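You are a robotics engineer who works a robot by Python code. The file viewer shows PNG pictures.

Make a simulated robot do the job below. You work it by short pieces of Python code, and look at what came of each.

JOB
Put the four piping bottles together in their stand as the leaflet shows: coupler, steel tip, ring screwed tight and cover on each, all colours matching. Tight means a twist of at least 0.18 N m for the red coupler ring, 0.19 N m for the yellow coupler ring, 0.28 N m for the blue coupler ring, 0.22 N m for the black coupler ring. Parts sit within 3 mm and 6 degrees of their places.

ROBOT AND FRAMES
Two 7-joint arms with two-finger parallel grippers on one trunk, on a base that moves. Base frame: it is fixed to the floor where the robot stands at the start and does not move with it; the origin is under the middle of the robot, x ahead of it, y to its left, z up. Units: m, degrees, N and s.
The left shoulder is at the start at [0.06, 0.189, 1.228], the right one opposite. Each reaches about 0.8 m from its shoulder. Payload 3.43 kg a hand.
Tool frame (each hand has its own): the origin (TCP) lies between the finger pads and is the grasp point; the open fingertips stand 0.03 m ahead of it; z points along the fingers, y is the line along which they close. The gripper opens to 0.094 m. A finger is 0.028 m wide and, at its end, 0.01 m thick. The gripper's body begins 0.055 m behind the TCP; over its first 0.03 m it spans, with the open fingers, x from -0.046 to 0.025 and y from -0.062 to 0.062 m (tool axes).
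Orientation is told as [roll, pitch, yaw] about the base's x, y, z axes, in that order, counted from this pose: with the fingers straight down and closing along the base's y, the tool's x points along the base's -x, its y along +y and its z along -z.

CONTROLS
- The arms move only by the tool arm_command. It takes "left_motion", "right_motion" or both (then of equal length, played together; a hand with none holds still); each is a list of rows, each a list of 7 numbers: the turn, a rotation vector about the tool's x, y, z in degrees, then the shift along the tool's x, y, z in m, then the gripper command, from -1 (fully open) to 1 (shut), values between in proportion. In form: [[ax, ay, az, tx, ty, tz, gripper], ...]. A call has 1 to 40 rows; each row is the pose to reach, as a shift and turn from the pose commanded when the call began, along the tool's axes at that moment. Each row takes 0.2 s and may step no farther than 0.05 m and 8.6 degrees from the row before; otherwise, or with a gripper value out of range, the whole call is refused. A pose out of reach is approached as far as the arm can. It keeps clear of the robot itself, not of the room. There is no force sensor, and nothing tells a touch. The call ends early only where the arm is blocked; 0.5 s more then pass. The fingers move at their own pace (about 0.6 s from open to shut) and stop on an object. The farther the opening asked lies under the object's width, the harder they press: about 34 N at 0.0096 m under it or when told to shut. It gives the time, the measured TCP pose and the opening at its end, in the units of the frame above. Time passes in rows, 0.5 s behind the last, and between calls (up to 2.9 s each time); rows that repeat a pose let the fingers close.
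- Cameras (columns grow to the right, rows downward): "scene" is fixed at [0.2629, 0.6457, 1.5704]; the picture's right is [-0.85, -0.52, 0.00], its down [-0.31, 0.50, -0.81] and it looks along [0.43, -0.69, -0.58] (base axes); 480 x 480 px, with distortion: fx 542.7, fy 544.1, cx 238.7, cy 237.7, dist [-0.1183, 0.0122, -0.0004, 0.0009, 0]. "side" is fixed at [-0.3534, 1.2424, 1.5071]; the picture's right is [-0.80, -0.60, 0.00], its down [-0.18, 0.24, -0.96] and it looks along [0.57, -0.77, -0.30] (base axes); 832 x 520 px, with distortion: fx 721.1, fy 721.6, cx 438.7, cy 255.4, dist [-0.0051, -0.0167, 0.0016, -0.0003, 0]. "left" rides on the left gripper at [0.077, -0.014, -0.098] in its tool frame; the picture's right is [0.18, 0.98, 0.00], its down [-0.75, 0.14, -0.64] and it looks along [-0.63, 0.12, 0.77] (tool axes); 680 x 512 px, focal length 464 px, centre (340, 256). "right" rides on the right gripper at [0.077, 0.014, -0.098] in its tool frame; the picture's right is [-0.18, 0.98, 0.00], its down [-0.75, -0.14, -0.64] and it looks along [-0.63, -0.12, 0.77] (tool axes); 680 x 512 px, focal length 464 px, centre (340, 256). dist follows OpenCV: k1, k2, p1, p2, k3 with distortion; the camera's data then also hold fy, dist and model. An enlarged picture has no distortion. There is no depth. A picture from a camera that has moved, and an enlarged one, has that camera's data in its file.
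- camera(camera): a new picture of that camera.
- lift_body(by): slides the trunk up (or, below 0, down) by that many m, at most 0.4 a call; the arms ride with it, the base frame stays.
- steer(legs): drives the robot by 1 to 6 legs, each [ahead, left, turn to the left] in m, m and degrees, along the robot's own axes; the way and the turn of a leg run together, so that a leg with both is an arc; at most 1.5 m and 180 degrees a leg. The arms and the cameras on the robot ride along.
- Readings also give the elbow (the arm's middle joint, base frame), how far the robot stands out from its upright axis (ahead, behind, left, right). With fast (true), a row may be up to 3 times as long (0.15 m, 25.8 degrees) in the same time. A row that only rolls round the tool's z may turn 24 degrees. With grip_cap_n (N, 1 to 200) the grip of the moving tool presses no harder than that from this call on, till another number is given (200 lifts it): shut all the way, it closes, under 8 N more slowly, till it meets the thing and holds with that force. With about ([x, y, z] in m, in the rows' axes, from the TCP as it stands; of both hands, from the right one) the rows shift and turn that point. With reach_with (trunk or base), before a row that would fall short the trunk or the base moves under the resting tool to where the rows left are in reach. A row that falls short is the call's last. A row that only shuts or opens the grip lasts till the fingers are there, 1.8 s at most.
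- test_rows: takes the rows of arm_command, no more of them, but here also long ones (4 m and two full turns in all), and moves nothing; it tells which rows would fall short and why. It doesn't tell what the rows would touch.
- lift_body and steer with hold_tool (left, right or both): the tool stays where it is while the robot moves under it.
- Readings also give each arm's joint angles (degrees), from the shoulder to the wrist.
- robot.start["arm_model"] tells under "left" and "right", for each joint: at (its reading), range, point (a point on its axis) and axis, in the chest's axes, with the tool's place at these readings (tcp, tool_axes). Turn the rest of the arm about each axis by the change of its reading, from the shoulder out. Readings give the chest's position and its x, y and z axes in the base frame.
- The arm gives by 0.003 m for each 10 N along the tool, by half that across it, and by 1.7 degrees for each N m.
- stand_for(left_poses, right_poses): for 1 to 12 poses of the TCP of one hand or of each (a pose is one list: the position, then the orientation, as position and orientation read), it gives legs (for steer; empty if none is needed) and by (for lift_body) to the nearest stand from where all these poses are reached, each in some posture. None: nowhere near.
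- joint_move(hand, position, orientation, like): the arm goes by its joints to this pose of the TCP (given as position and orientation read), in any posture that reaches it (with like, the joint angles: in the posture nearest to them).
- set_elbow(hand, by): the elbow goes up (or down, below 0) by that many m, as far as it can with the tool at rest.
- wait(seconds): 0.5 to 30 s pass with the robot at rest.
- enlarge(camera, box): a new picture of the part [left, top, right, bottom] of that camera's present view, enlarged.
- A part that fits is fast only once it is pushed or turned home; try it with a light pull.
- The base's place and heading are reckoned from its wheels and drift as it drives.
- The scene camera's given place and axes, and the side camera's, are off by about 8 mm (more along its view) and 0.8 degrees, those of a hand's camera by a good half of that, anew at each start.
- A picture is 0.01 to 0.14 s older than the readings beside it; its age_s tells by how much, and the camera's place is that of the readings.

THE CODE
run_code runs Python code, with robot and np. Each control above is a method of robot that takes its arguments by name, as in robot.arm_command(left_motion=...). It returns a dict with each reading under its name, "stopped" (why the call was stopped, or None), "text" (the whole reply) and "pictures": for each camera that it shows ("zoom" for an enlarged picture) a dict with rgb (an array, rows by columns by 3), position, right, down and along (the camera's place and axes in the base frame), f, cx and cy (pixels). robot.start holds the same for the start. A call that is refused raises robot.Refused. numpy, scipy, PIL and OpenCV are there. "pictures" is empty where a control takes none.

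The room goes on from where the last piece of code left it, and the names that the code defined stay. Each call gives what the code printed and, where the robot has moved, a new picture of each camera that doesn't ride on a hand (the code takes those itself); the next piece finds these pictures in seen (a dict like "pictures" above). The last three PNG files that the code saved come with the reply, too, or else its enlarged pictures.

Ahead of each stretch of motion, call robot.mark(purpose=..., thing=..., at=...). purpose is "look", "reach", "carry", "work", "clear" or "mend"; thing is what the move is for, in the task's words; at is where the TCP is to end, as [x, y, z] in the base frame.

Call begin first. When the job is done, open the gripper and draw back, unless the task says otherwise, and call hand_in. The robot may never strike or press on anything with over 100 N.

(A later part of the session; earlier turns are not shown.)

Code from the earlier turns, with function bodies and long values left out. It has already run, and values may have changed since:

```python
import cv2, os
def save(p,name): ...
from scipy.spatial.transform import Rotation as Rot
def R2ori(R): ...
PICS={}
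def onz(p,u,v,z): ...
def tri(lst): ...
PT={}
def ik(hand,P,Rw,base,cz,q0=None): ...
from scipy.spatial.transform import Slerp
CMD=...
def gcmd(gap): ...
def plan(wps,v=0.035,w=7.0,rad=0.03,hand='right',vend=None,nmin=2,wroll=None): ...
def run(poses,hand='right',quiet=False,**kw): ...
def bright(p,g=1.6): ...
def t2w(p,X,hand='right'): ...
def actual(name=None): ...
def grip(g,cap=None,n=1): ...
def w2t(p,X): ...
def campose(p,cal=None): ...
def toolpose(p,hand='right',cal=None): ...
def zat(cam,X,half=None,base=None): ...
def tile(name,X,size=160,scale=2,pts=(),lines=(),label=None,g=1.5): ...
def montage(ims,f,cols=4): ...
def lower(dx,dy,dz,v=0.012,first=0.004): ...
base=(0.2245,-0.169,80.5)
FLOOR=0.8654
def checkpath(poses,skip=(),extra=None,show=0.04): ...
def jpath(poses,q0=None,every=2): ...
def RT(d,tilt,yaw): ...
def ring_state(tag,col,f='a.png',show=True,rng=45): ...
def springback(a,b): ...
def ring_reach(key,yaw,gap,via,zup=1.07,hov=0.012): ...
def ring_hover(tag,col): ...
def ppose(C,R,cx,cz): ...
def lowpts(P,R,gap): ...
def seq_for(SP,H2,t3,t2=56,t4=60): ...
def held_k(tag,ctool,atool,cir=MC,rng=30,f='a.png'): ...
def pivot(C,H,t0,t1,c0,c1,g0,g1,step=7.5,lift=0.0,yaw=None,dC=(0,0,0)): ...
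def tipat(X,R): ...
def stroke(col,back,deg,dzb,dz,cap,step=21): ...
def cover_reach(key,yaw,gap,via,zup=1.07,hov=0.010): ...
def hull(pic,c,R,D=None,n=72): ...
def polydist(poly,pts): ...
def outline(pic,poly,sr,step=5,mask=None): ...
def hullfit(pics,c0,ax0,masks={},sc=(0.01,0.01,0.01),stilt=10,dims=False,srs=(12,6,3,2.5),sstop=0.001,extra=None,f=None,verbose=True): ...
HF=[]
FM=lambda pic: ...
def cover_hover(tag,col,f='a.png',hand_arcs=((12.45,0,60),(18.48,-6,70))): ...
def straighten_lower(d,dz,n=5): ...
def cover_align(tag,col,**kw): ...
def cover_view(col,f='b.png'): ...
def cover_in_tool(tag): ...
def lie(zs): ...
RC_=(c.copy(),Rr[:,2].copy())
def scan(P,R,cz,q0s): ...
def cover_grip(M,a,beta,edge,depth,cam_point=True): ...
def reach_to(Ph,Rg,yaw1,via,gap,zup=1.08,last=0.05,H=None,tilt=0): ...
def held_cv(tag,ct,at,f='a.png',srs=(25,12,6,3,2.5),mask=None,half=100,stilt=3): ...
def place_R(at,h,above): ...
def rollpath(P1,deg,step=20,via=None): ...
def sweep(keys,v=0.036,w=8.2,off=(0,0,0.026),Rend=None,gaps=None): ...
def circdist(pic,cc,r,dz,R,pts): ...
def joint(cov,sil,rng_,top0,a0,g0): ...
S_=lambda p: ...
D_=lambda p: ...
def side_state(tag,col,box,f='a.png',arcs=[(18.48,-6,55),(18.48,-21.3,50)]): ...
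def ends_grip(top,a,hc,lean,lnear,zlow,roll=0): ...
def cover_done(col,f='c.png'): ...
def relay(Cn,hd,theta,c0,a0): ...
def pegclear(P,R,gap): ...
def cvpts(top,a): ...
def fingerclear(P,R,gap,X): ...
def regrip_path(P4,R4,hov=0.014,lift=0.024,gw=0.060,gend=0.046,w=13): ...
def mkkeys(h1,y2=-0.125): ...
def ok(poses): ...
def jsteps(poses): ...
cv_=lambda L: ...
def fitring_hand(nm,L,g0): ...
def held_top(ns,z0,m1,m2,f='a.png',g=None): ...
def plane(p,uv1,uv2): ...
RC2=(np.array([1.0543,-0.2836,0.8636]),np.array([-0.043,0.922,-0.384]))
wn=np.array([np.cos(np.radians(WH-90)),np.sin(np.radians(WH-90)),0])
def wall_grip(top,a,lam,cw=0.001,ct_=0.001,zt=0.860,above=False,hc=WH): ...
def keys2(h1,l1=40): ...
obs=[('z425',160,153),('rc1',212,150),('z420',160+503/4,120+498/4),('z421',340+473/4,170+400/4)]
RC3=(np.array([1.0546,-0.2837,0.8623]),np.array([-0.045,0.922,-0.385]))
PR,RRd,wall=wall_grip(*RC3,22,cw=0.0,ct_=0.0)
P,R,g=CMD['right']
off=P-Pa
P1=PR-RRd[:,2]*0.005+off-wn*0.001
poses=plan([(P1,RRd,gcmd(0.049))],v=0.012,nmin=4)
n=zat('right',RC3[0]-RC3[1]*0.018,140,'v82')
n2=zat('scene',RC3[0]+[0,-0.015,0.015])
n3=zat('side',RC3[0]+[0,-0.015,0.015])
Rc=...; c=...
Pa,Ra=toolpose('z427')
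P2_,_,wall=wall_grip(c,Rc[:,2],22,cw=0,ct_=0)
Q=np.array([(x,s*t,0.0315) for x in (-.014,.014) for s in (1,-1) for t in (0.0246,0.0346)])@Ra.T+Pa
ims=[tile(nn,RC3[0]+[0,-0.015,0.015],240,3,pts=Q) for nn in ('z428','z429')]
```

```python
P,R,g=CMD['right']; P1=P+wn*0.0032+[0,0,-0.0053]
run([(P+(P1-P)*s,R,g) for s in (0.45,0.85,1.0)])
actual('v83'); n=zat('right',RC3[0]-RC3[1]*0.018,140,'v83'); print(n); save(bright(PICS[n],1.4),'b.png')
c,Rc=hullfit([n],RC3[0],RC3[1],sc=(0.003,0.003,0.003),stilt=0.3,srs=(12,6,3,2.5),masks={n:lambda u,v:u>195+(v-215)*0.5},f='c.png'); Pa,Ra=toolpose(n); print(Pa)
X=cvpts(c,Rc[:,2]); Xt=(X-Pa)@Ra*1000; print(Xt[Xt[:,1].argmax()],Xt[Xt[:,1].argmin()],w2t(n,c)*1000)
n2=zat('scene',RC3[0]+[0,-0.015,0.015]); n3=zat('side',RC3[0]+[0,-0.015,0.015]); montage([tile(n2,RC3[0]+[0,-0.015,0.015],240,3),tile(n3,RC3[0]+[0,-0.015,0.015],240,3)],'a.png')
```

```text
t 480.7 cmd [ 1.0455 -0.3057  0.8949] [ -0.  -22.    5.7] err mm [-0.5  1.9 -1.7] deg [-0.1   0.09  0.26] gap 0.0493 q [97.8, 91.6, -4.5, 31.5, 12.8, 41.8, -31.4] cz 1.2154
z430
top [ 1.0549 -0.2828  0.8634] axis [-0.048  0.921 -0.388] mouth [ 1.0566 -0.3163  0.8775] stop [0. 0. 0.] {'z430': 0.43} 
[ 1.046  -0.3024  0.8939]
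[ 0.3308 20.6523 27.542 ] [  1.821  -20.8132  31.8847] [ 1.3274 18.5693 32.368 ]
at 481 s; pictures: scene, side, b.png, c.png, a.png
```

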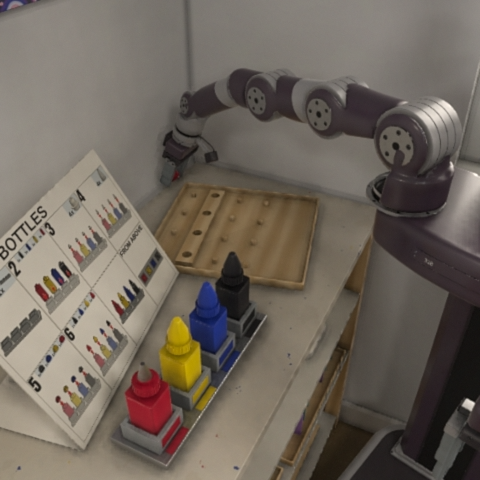

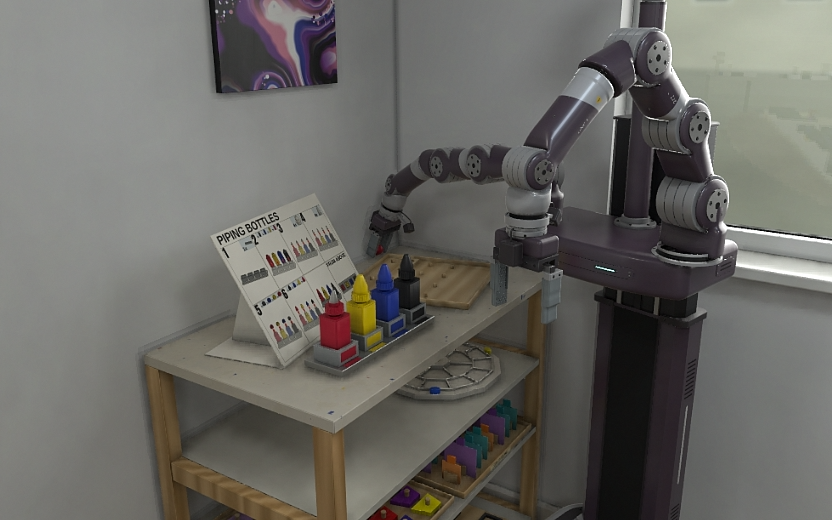

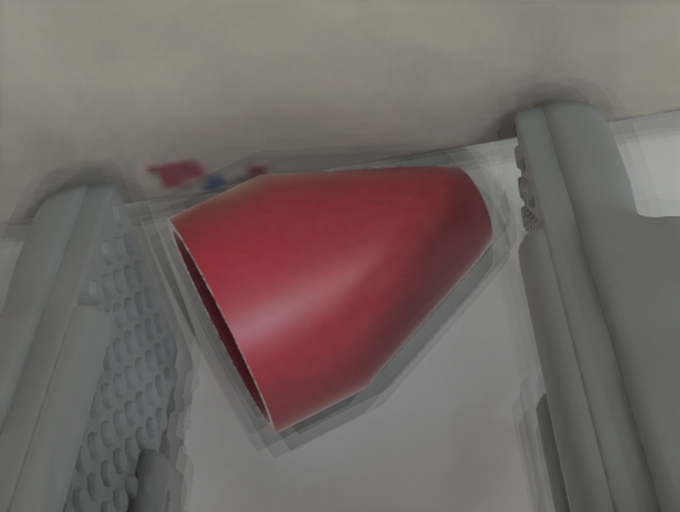

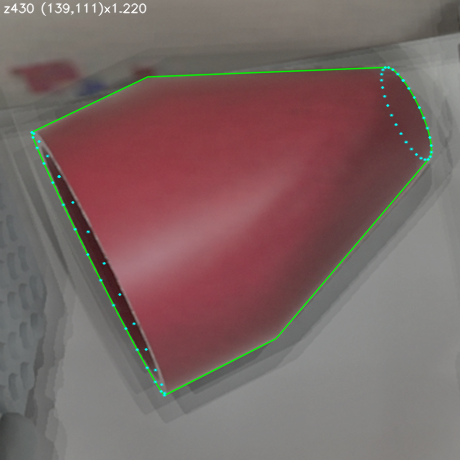

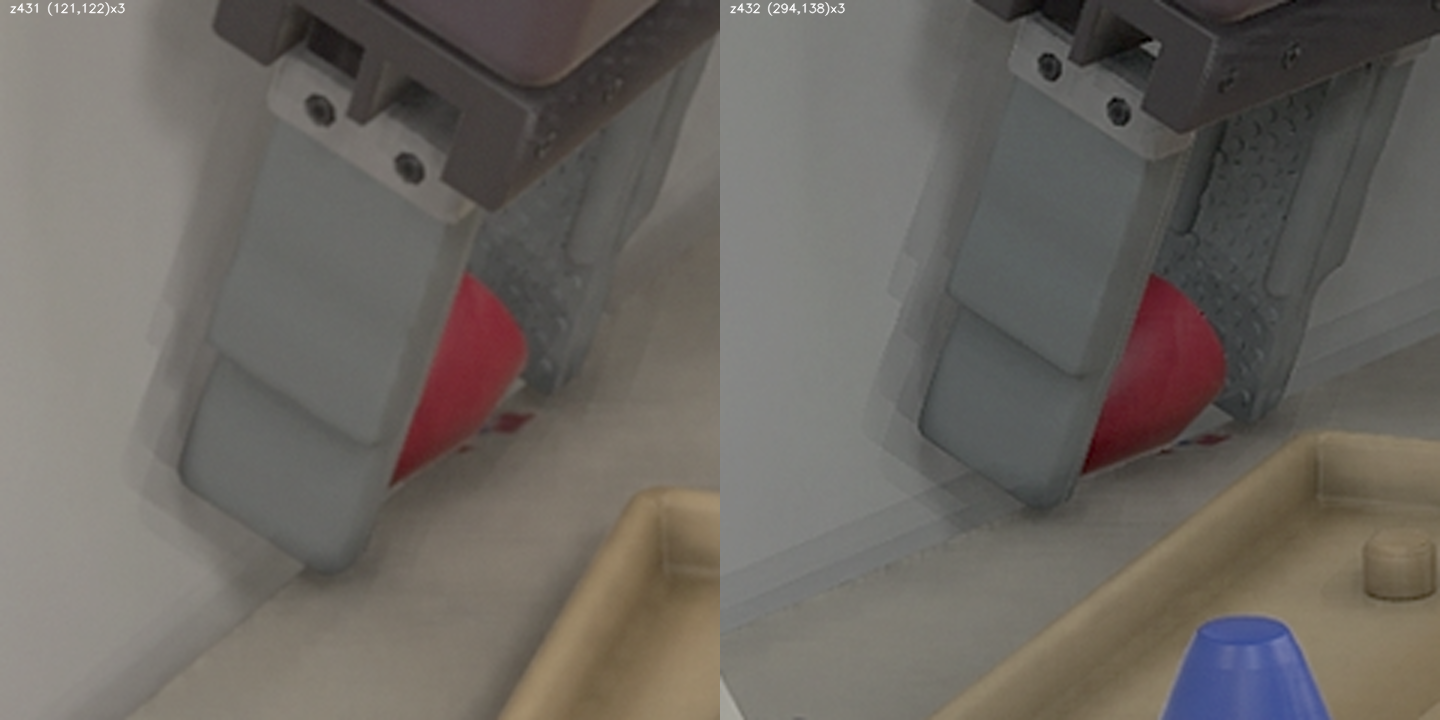

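```python
cR,aR=c.copy(),Rc[:,2].copy()
grip(1.0,cap=13)
actual('v84'); n=zat('right',RC3[0]-RC3[1]*0.018,140,'v84'); print(n); save(bright(PICS[n],1.4),'b.png')
c,Rc=hullfit([n],cR,aR,sc=(0.003,0.003,0.003),stilt=2,srs=(12,6,3,2.5),masks={n:lambda u,v:(u>195+(v-215)*0.5)&(u<478)},f='c.png'); Pa,Ra=toolpose(n); print(Pa)
X=cvpts(c,Rc[:,2]); Xt=(X-Pa)@Ra*1000; print(Xt[Xt[:,1].argmax()],Xt[Xt[:,1].argmin()],w2t(n,c)*1000)
```

```text
t 481.7 cmd [ 1.0455 -0.3057  0.8949] [ -0.  -22.    5.7] err mm [0.4 2.  1.1] deg [-0.36 -0.14  0.35] gap 0.0384 q [97.7, 91.9, -4.8, 30.9, 12.5, 42.1, -31.1] cz 1.2154
z433
top [ 1.0555 -0.2829  0.8654] axis [-0.017  0.946 -0.325] mouth [ 1.0561 -0.3173  0.8772] stop [-0.  0. -0.] {'z433': 1.26} 
[ 1.0472 -0.3027  0.8969]
[ 1.8821 20.7522 27.9155] [  2.8623 -20.3447  35.0257] [ 2.2086 18.9839 32.9543]
at 482 s; pictures: scene, side, b.png, c.png
```

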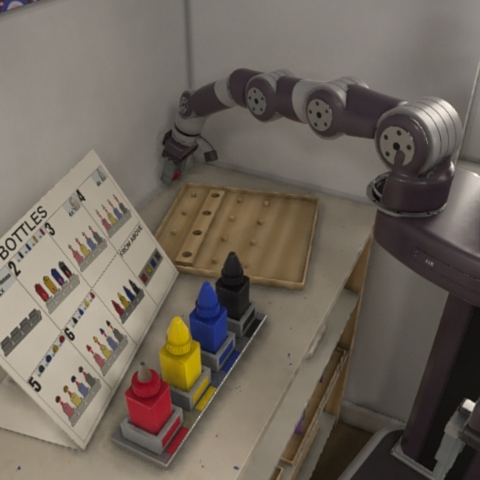

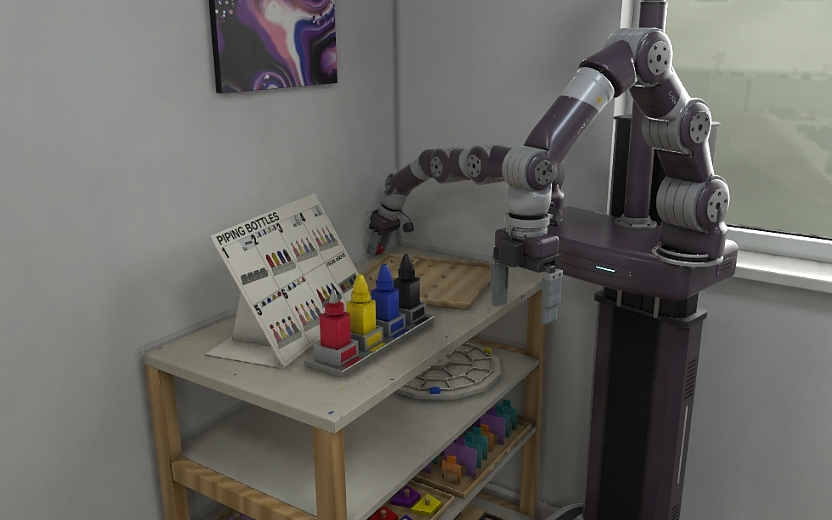

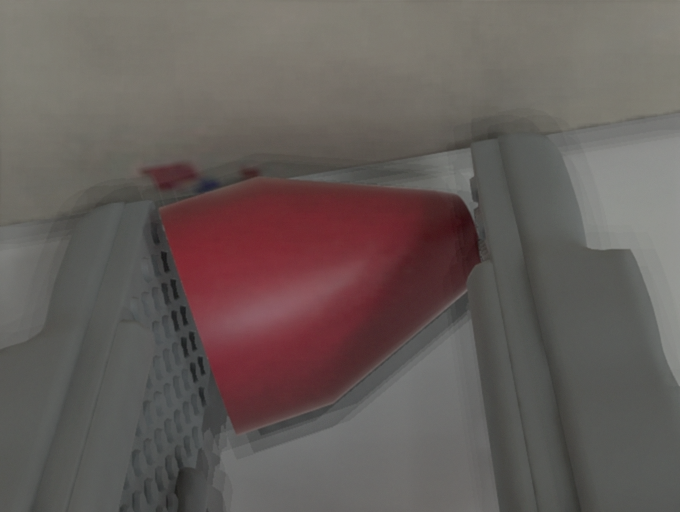

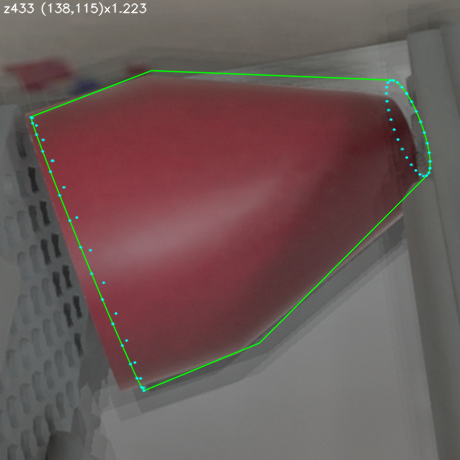

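```python
a0=np.array([0.03,0.975,-0.22]); a0/=np.linalg.norm(a0)
c,Rc=hullfit(['z433'],cR+[0.002,-0.001,0.005],a0,sc=(0.004,0.004,0.004),stilt=15,srs=(20,12,6,3,2.5),masks={'z433':lambda u,v:(u<470)},f='c.png')
X=cvpts(c,Rc[:,2]); Xt=(X-Pa)@Ra*1000; print(Xt[Xt[:,1].argmax()],Xt[Xt[:,1].argmin()],w2t('z433',c)*1000,Ra.T@Rc[:,2]); print('mouth in tool',w2t('z433',c-Rc[:,2]*0.0364)*1000)
n2=zat('scene',RC3[0]+[0,-0.015,0.015]); n3=zat('side',RC3[0]+[0,-0.015,0.015]); montage([tile(n2,RC3[0]+[0,-0.015,0.015],240,3),tile(n3,RC3[0]+[0,-0.015,0.015],240,3)],'a.png')
```

```text
top [ 1.0558 -0.2836  0.8675] axis [-0.015  0.966 -0.257] mouth [ 1.0563 -0.3188  0.8768] stop [ 0.  0. -0.] {'z433': 0.34} 
[ 0.91   19.6518 25.9553] [  0.3475 -20.8654  35.8807] [ 1.2612 18.2212 31.0985] [0.0152 0.9636 0.267 ]
mouth in tool [  0.7096 -16.8531  21.3799]
at 482 s; pictures: c.png, a.png
```

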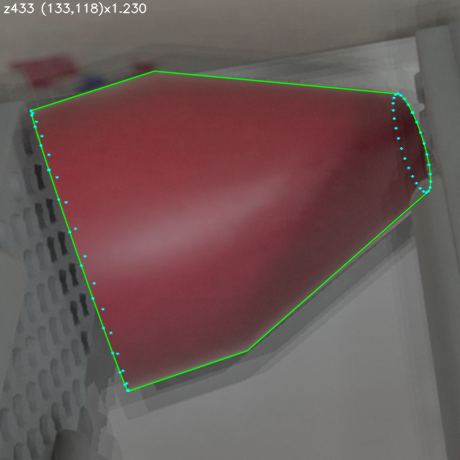

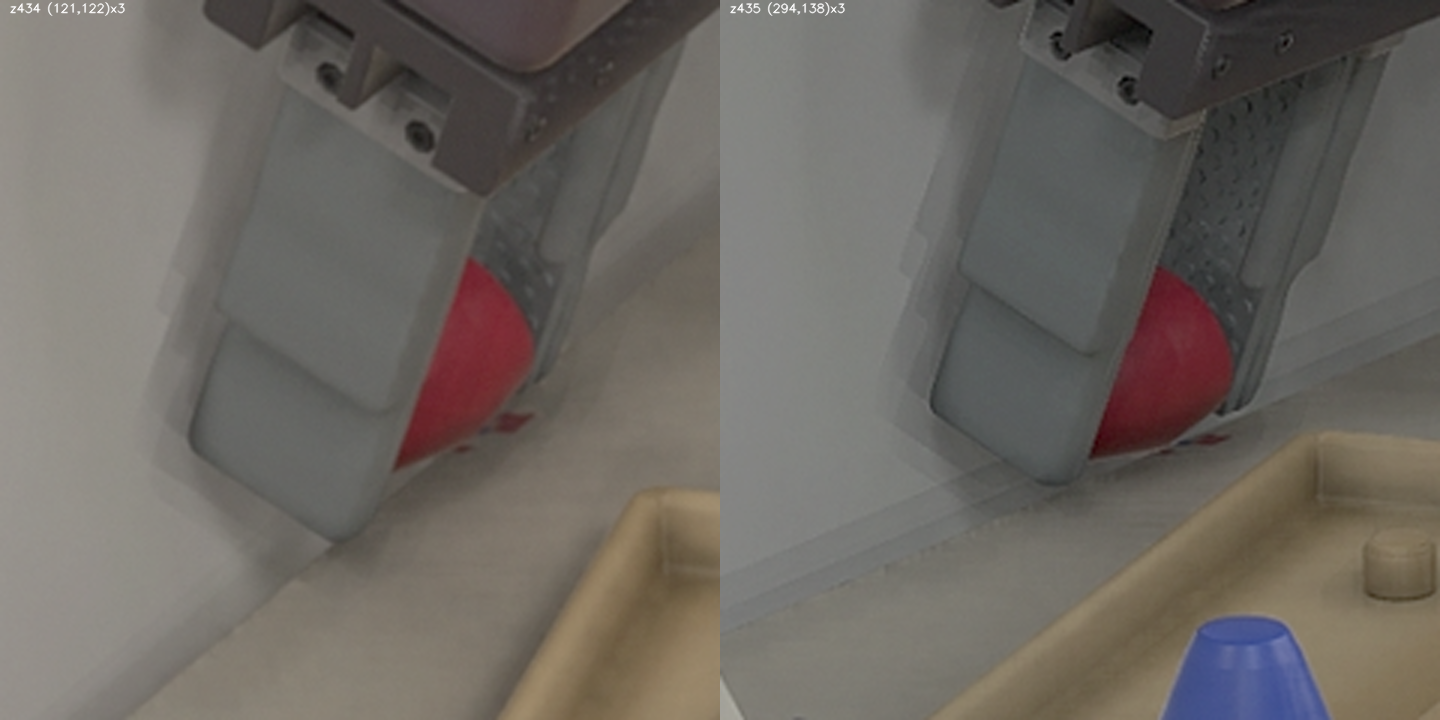

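```python
ctR=w2t('z433',c); atR=Ra.T@Rc[:,2]
def lay_pose(Cn,hd,ct,at,floor,gapz=0.0):
    """hand near upright, the held cover dipping 21.4 degrees as it will lie, its middle over Cn"""
    R=RT(hd-90,0,hd-90); aw=R@at; want=np.array([np.cos(np.radians(hd))*0.931,np.sin(np.radians(hd))*0.931,-0.365]); want/=np.linalg.norm(want)
    v=np.cross(aw,want); R=Rot.from_rotvec(v/np.linalg.norm(v)*np.arcsin(np.linalg.norm(v))).as_matrix()@R
    X=cvpts(R@ct,R@at); m=R@(ct-at*0.018); return np.array([Cn[0]-m[0],Cn[1]-m[1],floor+gapz-X[:,2].min()]),R
cz=1.2154
for Cn in ((0.775,-0.200),(0.748,-0.126)):
    P3,R3=lay_pose(Cn,3,ctR,atR,FLOOR); print(P3,R2ori(R3),pegclear(P3,R3,0.05)); lowpts(P3,R3,0.05); print(ik('right',P3,R3,base,cz,np.array([88,38,58,68,-16,16,100.]))[0].round(0))
    P4,R4,mt,_=cover_grip(P3+R3@(ctR-atR*0.0364),R3@atR,14,0.0038,0.007,False); print('  regrip',pegclear(P4,R4,0.046),ik('right',P4,R4,base,cz,np.array([88,50,42,65,-4,35,-7.]))[0].round(0))
P,R,g=CMD['right']
P3,R3=lay_pose((0.749,-0.127),5,ctR,atR,FLOOR); Rm=Slerp([0,1],Rot.from_matrix([R,R3]))(0.5).as_matrix()
wps=[(P-wn*0.008+[0,0,0.022],R,None),(P-wn*0.05+[0,0.01,0.05],Slerp([0,1],Rot.from_matrix([R,R3]))(0.08).as_matrix(),None),((P+P3)/2+[-0.02,0.01,0.05],Rm,None),(P3+[0,0,0.016],R3,None)]
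poses=plan(wps,v=0.03,w=8.2,rad=0.02); checkpath(poses); print(ok(poses),jsteps(poses))
```

```text
[ 0.7769 -0.2008  0.9037] [ -5.9176  -0.3587 -87.7921] 9.2
  finger low [ 0.8079 -0.1858  0.8687] body low [ 0.8293 -0.1734  0.9533] [ 0.025  0.048 -0.055] {'table': 9, 'trayparts': 51}
[89. 30. 53. 73. -3. 30. 82.]
  regrip 7.5 [88. 40. 42. 73. -4. 40. -7.]
[ 0.7499 -0.1268  0.9037] [ -5.9176  -0.3587 -87.7921] 9.0
  finger low [ 0.7809 -0.1118  0.8687] body low [ 0.8023 -0.0994  0.9533] [ 0.025  0.048 -0.055] {'table': 9, 'trayparts': 51}
[78. 25. 57. 79. -1. 25. 91.]
  regrip 8.5 [78. 35. 45. 79. -0. 35.  0.]
clear mm {'table': (7, 0), 'backwall': (-5, 0)} rows 16
ok [(12, 41), (13, 36), (13, 31), (11, 26), (6, 23), (0, 21), (-5, 20), (-9, 20), (-12, 20), (-13, 20), (-13, 21), (-12, 21), (-10, 20), (-6, 20), (-3, 19), (-1, 19)]
at 482 s; pictures: scene, side
```

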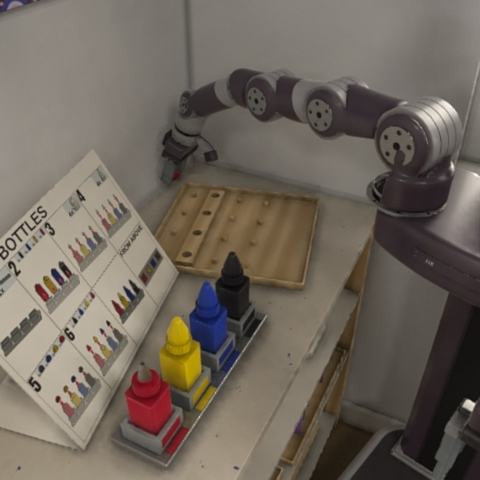

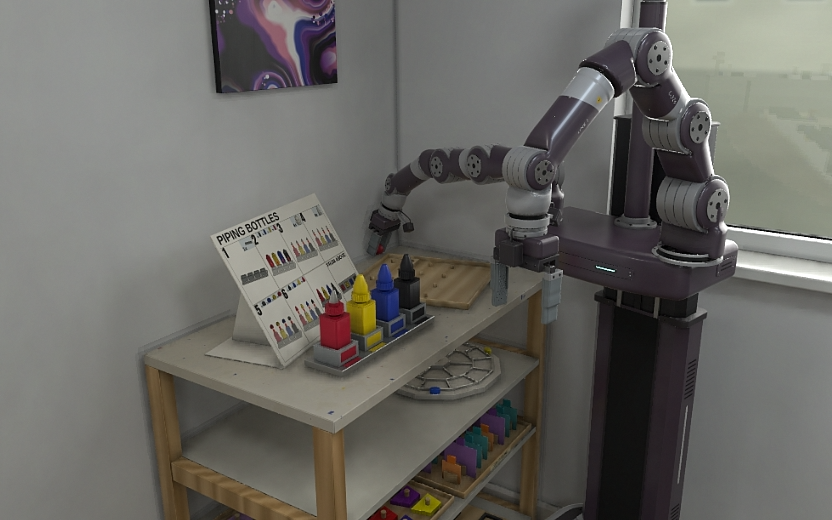

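```python
robot.mark(purpose='carry',thing='red cover',at=[float(x) for x in P3])
run(poses)
actual('v85'); n=zat('right',t2w('v85',[0.002,0,0.026]),150,'v85'); print(n); save(PICS['v85'],'b.png')
Pa,Ra=toolpose(n); c,Rc=hullfit([n],t2w(n,ctR),Ra@atR,sc=(0.002,0.002,0.002),stilt=10,srs=(25,12,6,3,2.5),masks={n:lambda u,v:u<470},f='a.png')
print(w2t(n,c)*1000,Ra.T@Rc[:,2],ctR,atR)
```

```text
t 485.8 cmd [ 0.7509 -0.1277  0.9197] [ -5.9  -0.4 -85.8] err mm [-0.9 -0.2  1. ] deg [-0.05  0.08  0.19] gap 0.0384 q [77.8, 35.9, 29.1, 101.1, -1.5, 19.9, 89.8] cz 1.2152
z436
top [ 0.7654 -0.1235  0.8871] axis [ 0.932  0.093 -0.349] mouth [ 0.7315 -0.1269  0.8998] stop [-0. -0.  0.] {'z436': 0.46} 
[ 1.1284 18.4116 31.409 ] [0.0253 0.9683 0.2483] [0.0013 0.0182 0.0311] [0.0152 0.9636 0.267 ]
at 486 s; pictures: scene, side, b.png, a.png
```

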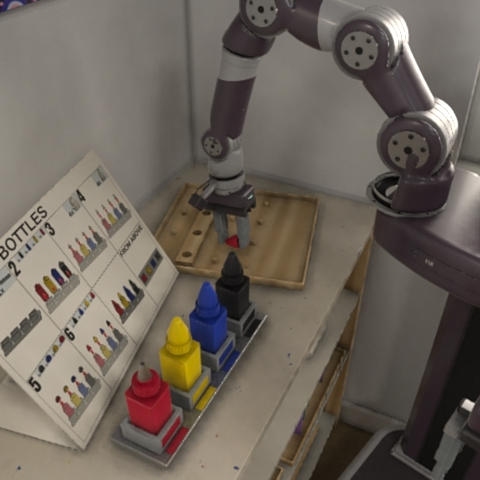

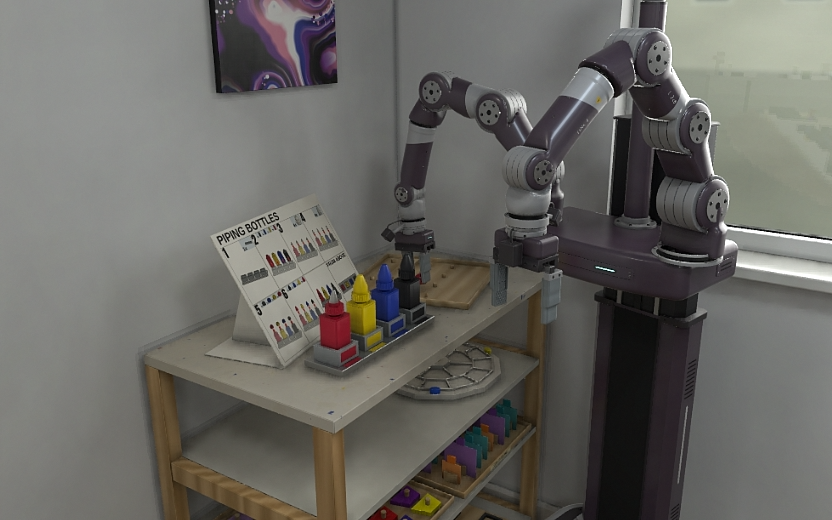

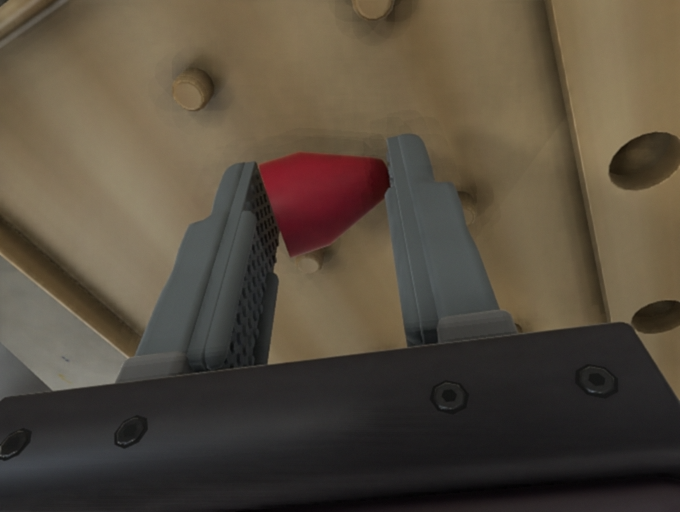

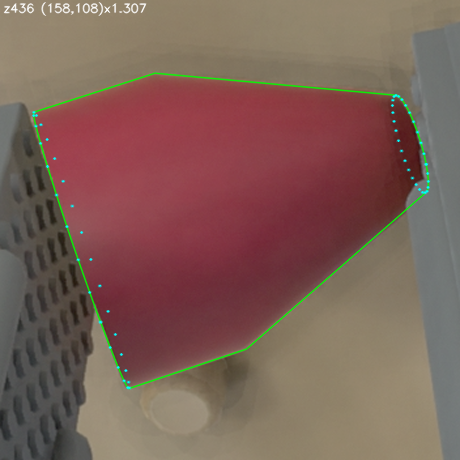

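```python
n2=zat('side',RC_[0]+[0,-0.015,0.005]); a_=cv2.cvtColor(PICS['z421']['rgb'],cv2.COLOR_RGB2GRAY)[20:420,0:240].astype(np.float32); b_=cv2.cvtColor(PICS[n2]['rgb'],cv2.COLOR_RGB2GRAY)[20:420,0:240].astype(np.float32); print('leaflet shift px (x6)',cv2.phaseCorrelate(a_,b_))
X=cvpts(c,Rc[:,2]); dz=X[:,2].min()-FLOOR; print(dz)
print([onz('v85',*uv,0.8734).round(4) for uv in ((189,95),(308,265),(373,6))])
for dxy in ([0,0],[0,0.002],[-0.002,0.002]): print(dxy,pegclear(Pa+[*dxy,-dz],Ra,0.05))
lowpts(Pa-[0,0,dz],Ra,0.05)
```

```text
leaflet shift px (x6) ((-0.0028898586686949557, -0.0043381516120746255), 0.9661304119427999)
0.015752206447983252
[array([ 0.7032, -0.0988,  0.8734]), array([ 0.7302, -0.1736,  0.8734]), array([ 0.7637, -0.0784,  0.8734])]
[0, 0] 10.8
[0, 0.002] 9.4
[-0.002, 0.002] 8.6
  finger low [ 0.7809 -0.1095  0.8694] body low [ 0.802  -0.0963  0.954 ] [ 0.025  0.048 -0.055] {'table': 9, 'trayparts': 52}
at 486 s; pictures: 1276_zoom.png
```

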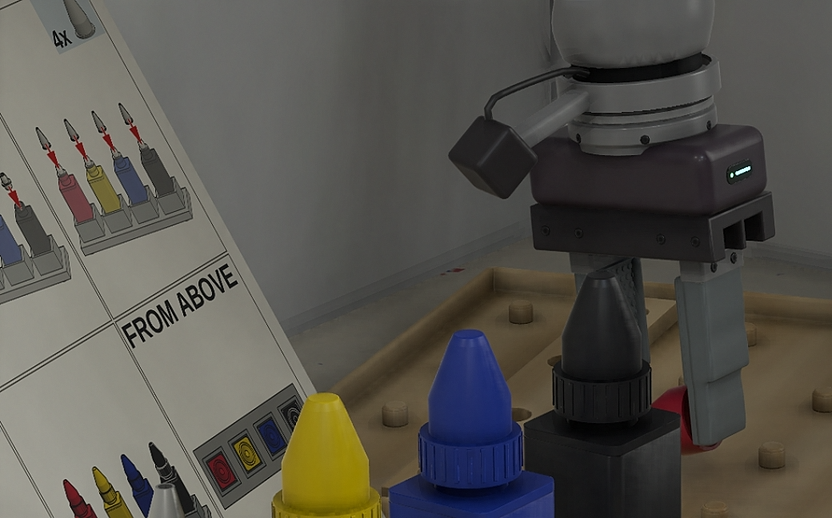

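```python
ctR=w2t(n,c); atR=Ra.T@Rc[:,2]
lower(0,0,0.0152,v=0.008)
P=CMD['right'][0]; robot.mark(purpose='clear',thing='red cover',at=[float(P[0]),float(P[1]),0.928]); grip(gcmd(0.050))
actual('v86'); n=zat('right',t2w('v86',[0.002,0,0.026]),150,'v86'); print(n)
Pa,Ra=toolpose(n); c,Rc=hullfit([n],t2w(n,ctR),Ra@atR,sc=(0.003,0.003,0.003),stilt=8,srs=(25,12,6,3,2.5),extra=lie(FLOOR),f='a.png'); save(PICS[n],'b.png')
```

```text
t 487.1 cmd [ 0.7509 -0.1277  0.9045] [ -5.9  -0.4 -85.8] err mm [-0.6 -0.4  0.4] deg [-0.05  0.08  0.19] gap 0.0384 q [77.8, 38.4, 29.9, 99.4, -1.7, 18.2, 90.0] cz 1.2151
t 487.7 cmd [ 0.7509 -0.1277  0.9045] [ -5.9  -0.4 -85.8] err mm [-0.4 -0.3  0.5] deg [-0.05  0.18  0.19] gap 0.0497 q [77.8, 38.4, 29.8, 99.4, -1.8, 18.3, 90.1] cz 1.2152
z438
top [ 0.7656 -0.1233  0.8709] axis [ 0.939  0.036 -0.343] mouth [ 0.7314 -0.1246  0.8834] stop [-0.  0.  0.] {'z438': 0.38}
at 488 s; pictures: scene, side, a.png, b.png
```

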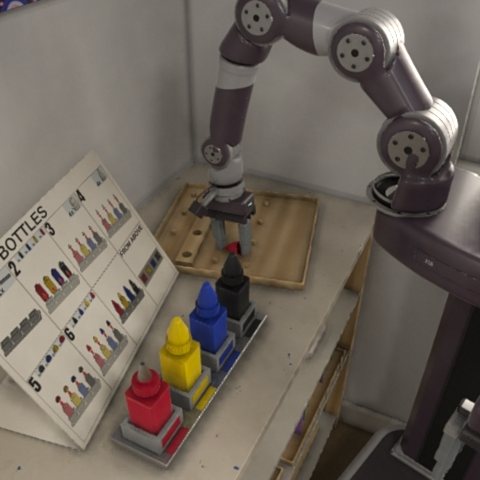

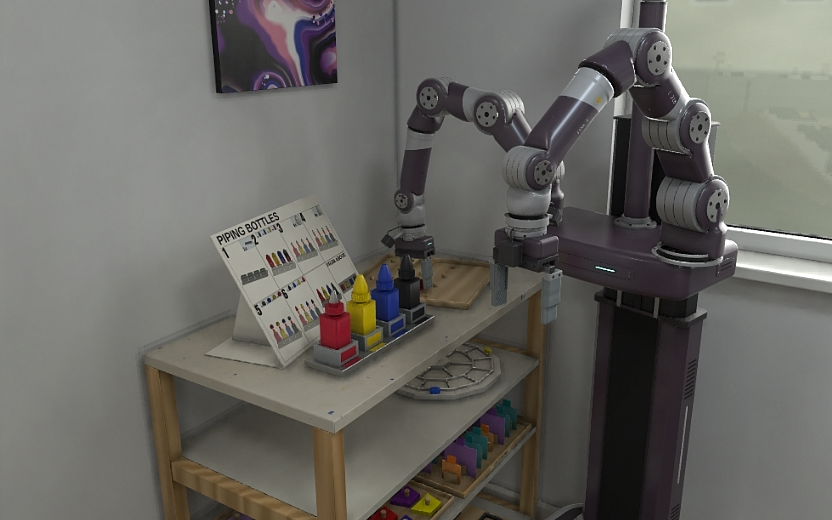

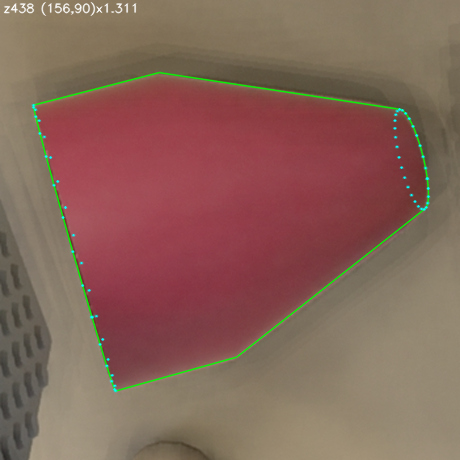

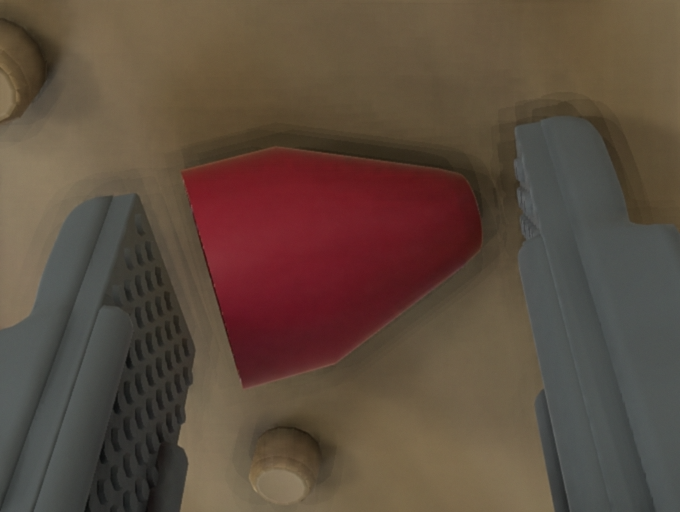

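```python
c_prev=c.copy(); actual('v87'); n=zat('right',t2w('v87',[0.002,0,0.026]),150,'v87')
c,Rc=hullfit([n],c,Rc[:,2],sc=(0.003,0.003,0.003),stilt=8,srs=(25,12,6,3,2.5),extra=lie(FLOOR))
cB,aB=c.copy(),Rc[:,2].copy(); MB=cB-aB*0.0364; XB=cvpts(cB,aB)
P4,R4,mt,at=cover_grip(MB,aB,14,0.0038,0.007,False); print(P4,R2ori(R4),mt,at,pegclear(P4,R4,0.046))
poses=regrip_path(P4,R4)
cl=[(fingerclear(P,R,(1-g)/2*0.094,XB),pegclear(P,R,(1-g)/2*0.094)) for P,R,g in poses]; print(np.array(cl).T); checkpath(poses); t=ok(poses); print(t,jsteps(poses))
if np.linalg.norm(c-c_prev)<0.0015 and np.min(cl)>3.5 and t=='ok':
    robot.mark(purpose='reach',thing='red cover',at=[float(x) for x in P4])
    run(poses,fast=True)
    actual('v88'); n=zat('right',cB-aB*0.018,130,'v88'); print(n)
    c,Rc=hullfit([n],cB,aB,sc=(0.003,0.003,0.003),stilt=5,srs=(40,25,12,6,3,2.5),extra=lie(FLOOR+0.0005),f='a.png'); save(PICS[n],'b.png')
    Pa,Ra=toolpose(n); M=c-Rc[:,2]*0.0364; print('mouth in tool',w2t(n,M)*1000,'axis',Ra.T@Rc[:,2],'want',mt)
```

```text
top [ 0.7656 -0.1233  0.8709] axis [ 0.938  0.036 -0.344] mouth [ 0.7314 -0.1246  0.8834] stop [ 0. -0. -0.] {'z439': 0.39} 
[ 0.7542 -0.1237  0.9015] [ 0.    14.     2.188] [ 0.0178 -0.      0.0231] [-0.9943  0.      0.1063] 6.4
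[[ 6.7 11.  14.9 16.  16.3 16.2 16.  14.8 12.7 10.6  8.6]
 [ 8.6 13.3 20.1 26.2 22.7 21.6 21.5 19.9 15.7 12.8 10.4]]
clear mm {'table': (16, 0)} rows 11
ok [(-1, 19), (-1, 20), (0, 21), (1, 23), (2, 25), (2, 27), (2, 29), (1, 30), (1, 31), (0, 32), (0, 32)]
t 490.4 cmd [ 0.7542 -0.1237  0.9155] [-0.  14.   2.2] err mm [ 0.4 -0.2  0.3] deg [0.18 0.41 0.36] gap 0.0457 q [77.7, 41.5, 26.6, 93.5, 0.5, 32.7, -0.2] cz 1.2152
z440
top [ 0.7642 -0.1245  0.8712] axis [ 0.932  0.016 -0.362] mouth [ 0.7303 -0.1251  0.8843] stop [ 0. -0.  0.] {'z440': 0.34} 
mouth in tool [15.5186 -1.2891 35.8686] axis [-0.9924 -0.0248  0.1206] want [ 0.0178 -0.      0.0231]
at 490 s; pictures: scene, side, a.png, b.png
```

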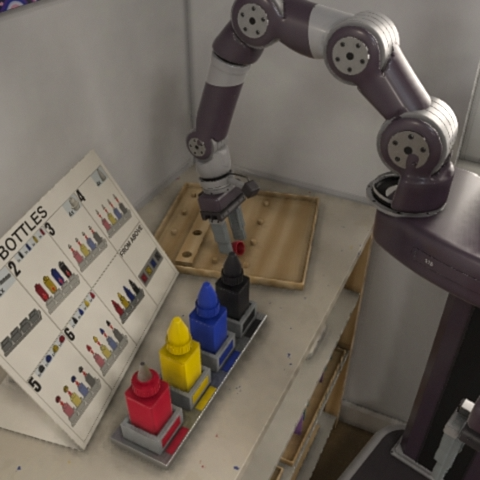

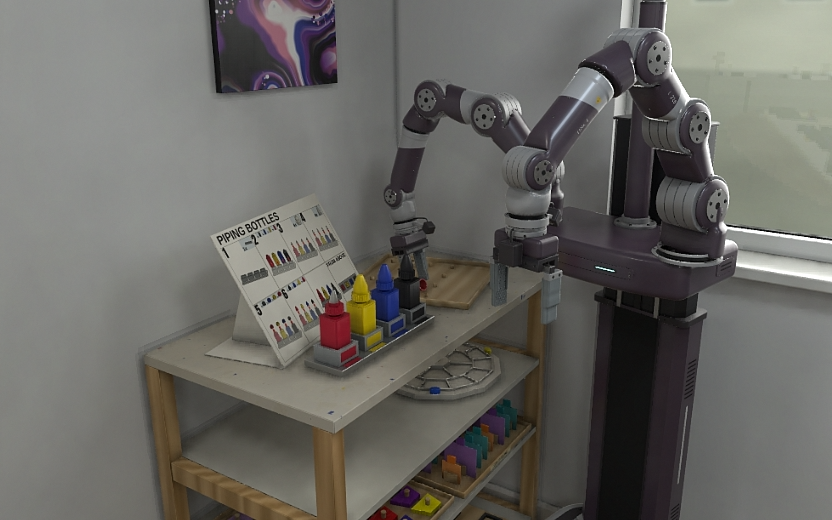

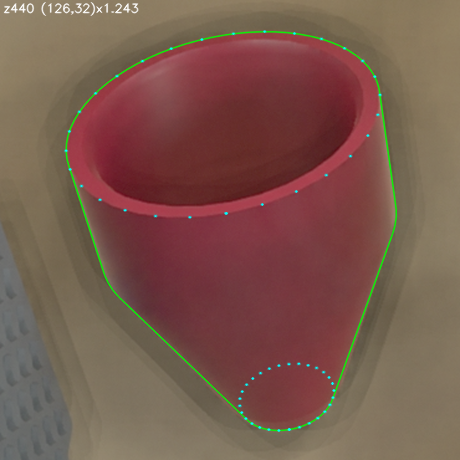

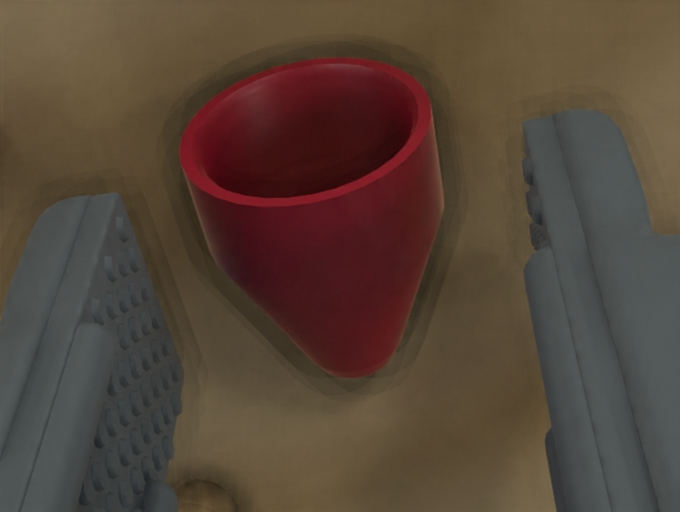

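```python
d=Ra@(w2t(n,M)-np.array([0.0178,0,0.0229])); print(d); lowpts(Pa+d,Ra,0.046); print(pegclear(Pa+d,Ra,0.046))
at0=Ra.T@Rc[:,2]; ct0=np.array([0.0178,0,0.0229])+at0*0.0364
lower(d[0],d[1],-d[2],v=0.008,first=0.005)
grip(1.0,cap=30)
ct,at,n=held_cv('v89',ct0,at0,srs=(25,12,6,3,2.5),half=130,stilt=4); CVT=(ct,at); save(PICS[n],'b.png')
```

```text
[-0.0009 -0.0013 -0.0131]
  finger low [ 0.7604 -0.1568  0.8681] body low [ 0.8121 -0.1417  0.9441] [-0.046 -0.02  -0.055] {'table': 8, 'trayparts': 42}
7.3
t 491.9 cmd [ 0.7533 -0.1251  0.9024] [-0.  14.   2.2] err mm [ 0.2  0.9 -1.1] deg [0.09 0.3  0.09] gap 0.0457 q [77.9, 43.6, 27.1, 92.3, 0.5, 31.3, -0.2] cz 1.2152
t 492.6 cmd [ 0.7533 -0.1251  0.9024] [-0.  14.   2.2] err mm [-0.2  0.6  0.2] deg [-0.02  0.5   0.21] gap 0.029 q [77.8, 43.8, 27.0, 92.0, 0.3, 31.6, 0.1] cz 1.2151
top in tool [-17.73  -0.31  25.42] axis [-0.998 -0.016  0.055] mouth [18.61  0.28 23.43]
at 493 s; pictures: scene, side, a.png, b.png
```

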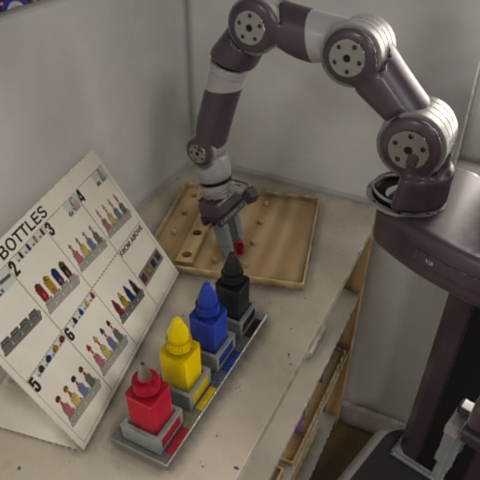

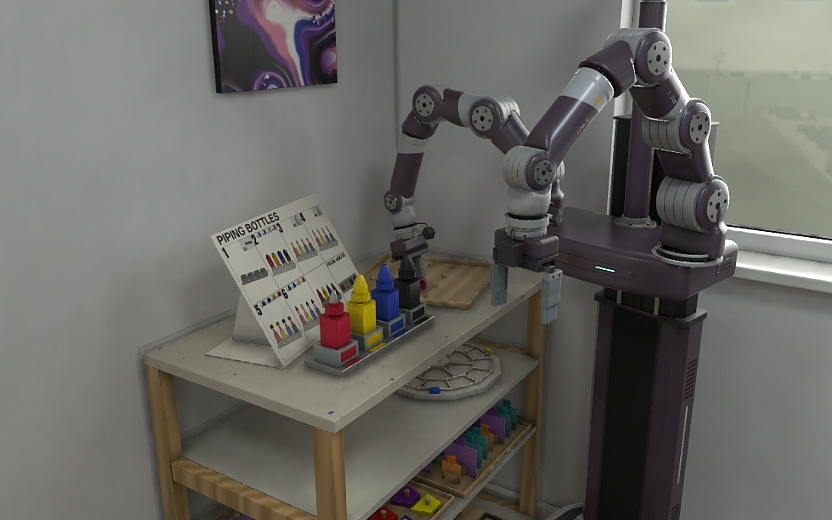

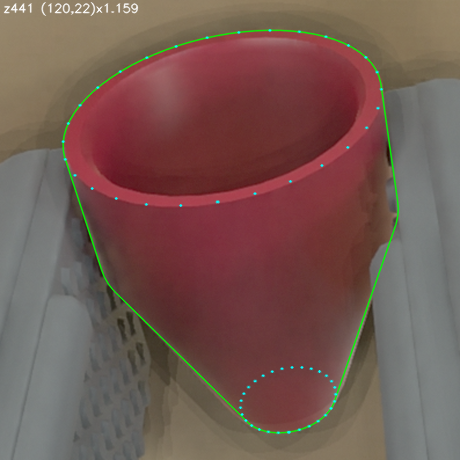

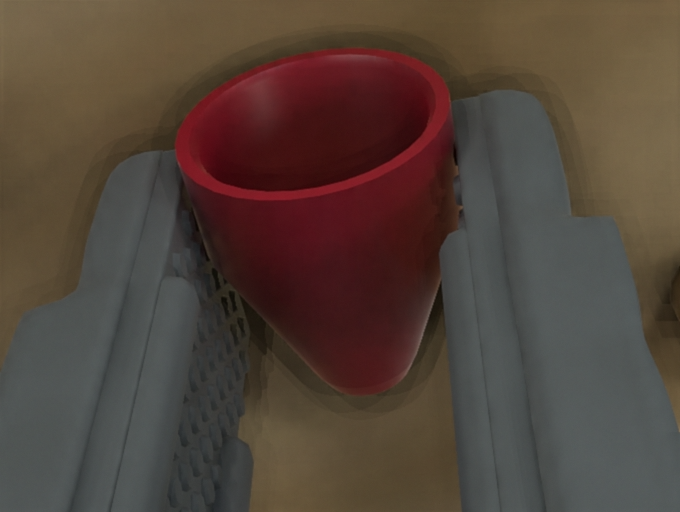

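```python
mtB=ct-at*0.0364
HH=14; Rend,lean=place_R(at,HH,False); g_=PT['g_r']; Pend=g_+[0,0,0.020]-Rend@mtB; me=Pend+Rend@np.array([0,0,0.026]); print(lean,Pend,me)
EX=(cvpts(ct,at))[::6]
def mkkeys(h1):
    return [[0,0,0,2.2,-14,2.2],[0.752,-0.122,0.915,2.2,-9,2.2],[0.785,-0.09,0.99,h1,22,4],[0.765,-0.02,1.05,6,57,5],[0.675,0.09,1.075,9,86,9],[0.622,0.225,1.076,12,lean,12],[me[0]+0.001,me[1]-0.004,1.066,HH,lean,HH],[me[0],me[1],me[2],HH,lean,HH]]
for h1 in (-6,0,5,10,16,22):
    poses=sweep(mkkeys(h1),Rend=Rend); print('h1',h1,ok(poses),jsteps(poses)[2:9])
checkpath(poses,extra=EX); jpath(sweep(mkkeys(8),Rend=Rend),every=2)
```

```text
93.14358835295174 [0.584  0.3037 1.0341] [0.6092 0.31   1.0355]
h1 -6 right hand would fall short: row 11, 12, 13, 14, 15, 16, 17, 18, 19, 20, 21, 22, 23 (row 1 [(0, 21), (-4, 13), (-24, 8), (-61, 8), (-95, 10), (-134, 19), (-146, 30)]
h1 0 right hand would fall short: row 7, 11, 12, 13, 14, 15, 16, 17, 18, 19, 20, 21, 22, 23 (ro [(0, 21), (-2, 13), (-16, 6), (-48, 5), (-108, 7), (-145, 18), (-150, 30)]
h1 5 right hand would fall short: row 7, 11, 12, 13, 14, 15, 16, 17, 18, 19, 20, 21, 22, 23 (ro [(0, 21), (-1, 13), (-8, 5), (12, -7), (11, -18), (14, -30), (18, -42)]
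h1 10 ok [(0, 21), (0, 13), (6, 4), (-7, -6), (1, -17), (8, -29), (16, -41)]
h1 16 right hand would fall short: row 7, 8, 9, 10, 11, 12, 13, 14, 15, 16, 17, 18, 19, 20, 21,  [(0, 21), (1, 13), (17, 6), (62, 4), (140, 5), (163, 15), (163, 26)]
h1 22 right hand would fall short: row 8, 9, 10, 11, 12, 13, 14, 15, 16, 17, 18, 19, 20, 21, 22, [(0, 21), (3, 13), (26, 8), (64, 7), (120, 7), (163, 16), (163, 26)]
clear mm {'table': (15, 0), 'r': (5, 21), 'y': (24, 18), 'b': (25, 16), 'k': (25, 11), 'trayparts': (0, 0)} rows 23
0 [78. 42. 27. 94.  0. 31.  1.] step 2 
2 [ 76.  28.  29. 104.  -0.  21.   2.] step 8 
4 [ 74.  17.  32. 113.   1.   4.   2.] step 9 
6 [ 69.   8.  37. 122.   6. -17.   1.] step 11 
8 [ 58.   2.  44. 129.  18. -41.  -1.] step 12 
10 [ 40.   3.  53. 128.  34. -65.   3.] step 12 
12 [ 14.   9.  61. 120.  57. -83.  10.] step 13 
14 [ -3.  18.  62. 109.  74. -89.   8.] step 7 
16 [-11.  27.  57.  97.  81. -92.   1.] step 6 
18 [-14.  35.  50.  86.  82. -92.  -9.] step 5 
20 [-14.  45.  43.  74.  80. -90. -18.] step 6 
22 [-15.  52.  41.  69.  80. -90. -19.] step 2
at 493 s; pictures: scene, side
```

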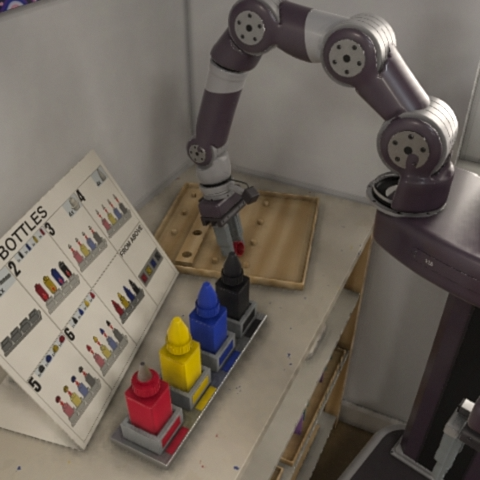

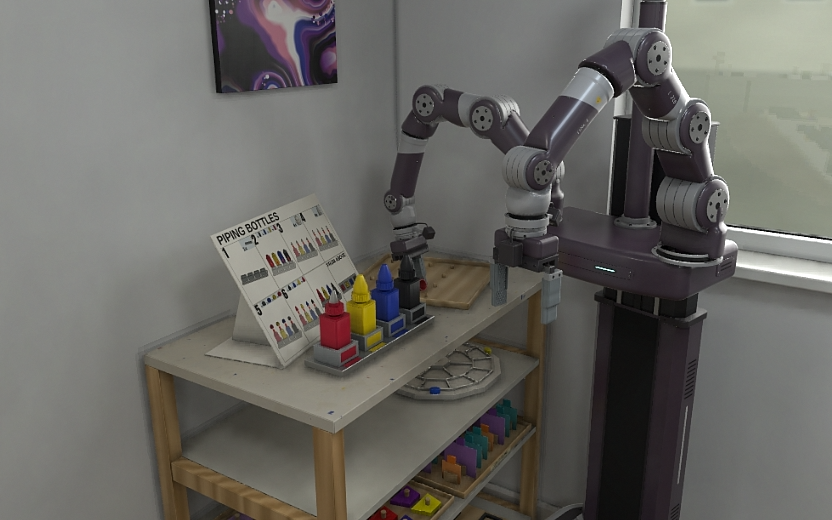

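```python
for h1 in (6,7,8,9,10,11,12,13,14):
    poses=sweep(mkkeys(h1),Rend=Rend); print('h1',h1,ok(poses)[:50],jsteps(poses)[3:7])
```

```text
h1 6 ok [(0, 13), (-5, 4), (9, -7), (9, -18)]
h1 7 ok [(0, 13), (-2, 4), (5, -6), (8, -17)]
h1 8 ok [(0, 13), (0, 4), (1, -6), (6, -17)]
h1 9 ok [(0, 13), (4, 4), (-3, -6), (3, -17)]
h1 10 ok [(0, 13), (6, 4), (-7, -6), (1, -17)]
h1 11 ok [(0, 13), (9, 5), (-10, -7), (0, -18)]
h1 12 right hand would fall short: row 7, 8, 9, 10, 11,  [(0, 13), (10, 5), (-14, -7), (-2, -18)]
h1 13 right hand would fall short: row 7, 8, 9, 10, 11,  [(1, 13), (12, 6), (-17, -7), (-4, -18)]
h1 14 right hand would fall short: row 7, 8, 9, 10, 11,  [(1, 13), (14, 6), (-21, -7), (-6, -18)]
at 493 s; pictures: scene, side
```

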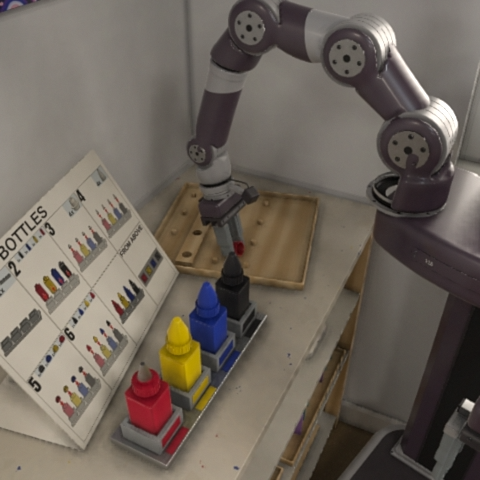

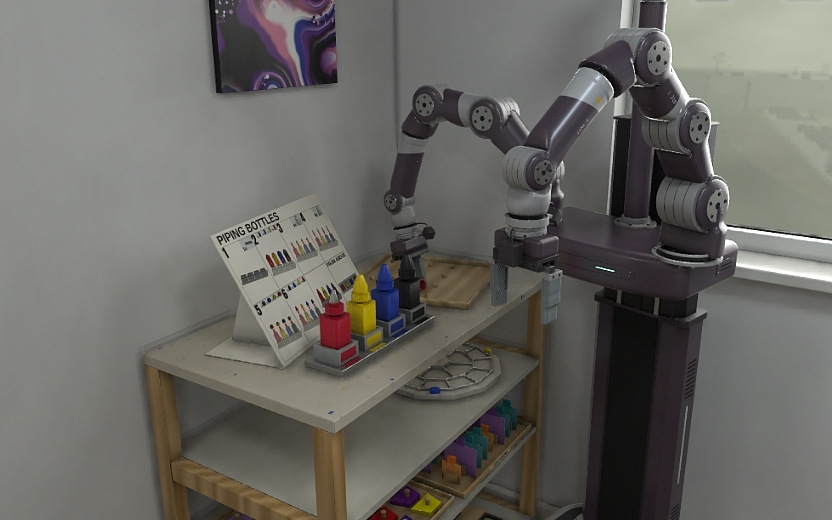

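```python
poses=sweep(mkkeys(8.3),Rend=Rend); assert ok(poses)=='ok'
robot.mark(purpose='carry',thing='red cover',at=[float(Pend[0]),float(Pend[1]),float(Pend[2]-0.026)])
run(poses)
actual('v90'); n=zat('right',g_+[0,0,0.018],150,'v90'); print(n); ns=cover_view('r'); print(ns)
im=bright(PICS[n],2.0); save(cv2.resize(im[0:400,80:520],None,fx=2.5,fy=2.5,interpolation=cv2.INTER_CUBIC),'a.png')
```

```text
t 498.3 cmd [0.584  0.3037 1.0341] [-163.5  -86.7  177.5] err mm [-3.  -1.6  1.8] deg [0.04 0.18 0.08] gap 0.0289 q [-14.8, 48.1, 46.2, 66.9, 80.7, -90.0, -19.3] cz 1.2116
z442
('z443', 'z444')
at 498 s; pictures: scene, side, b.png, a.png
```

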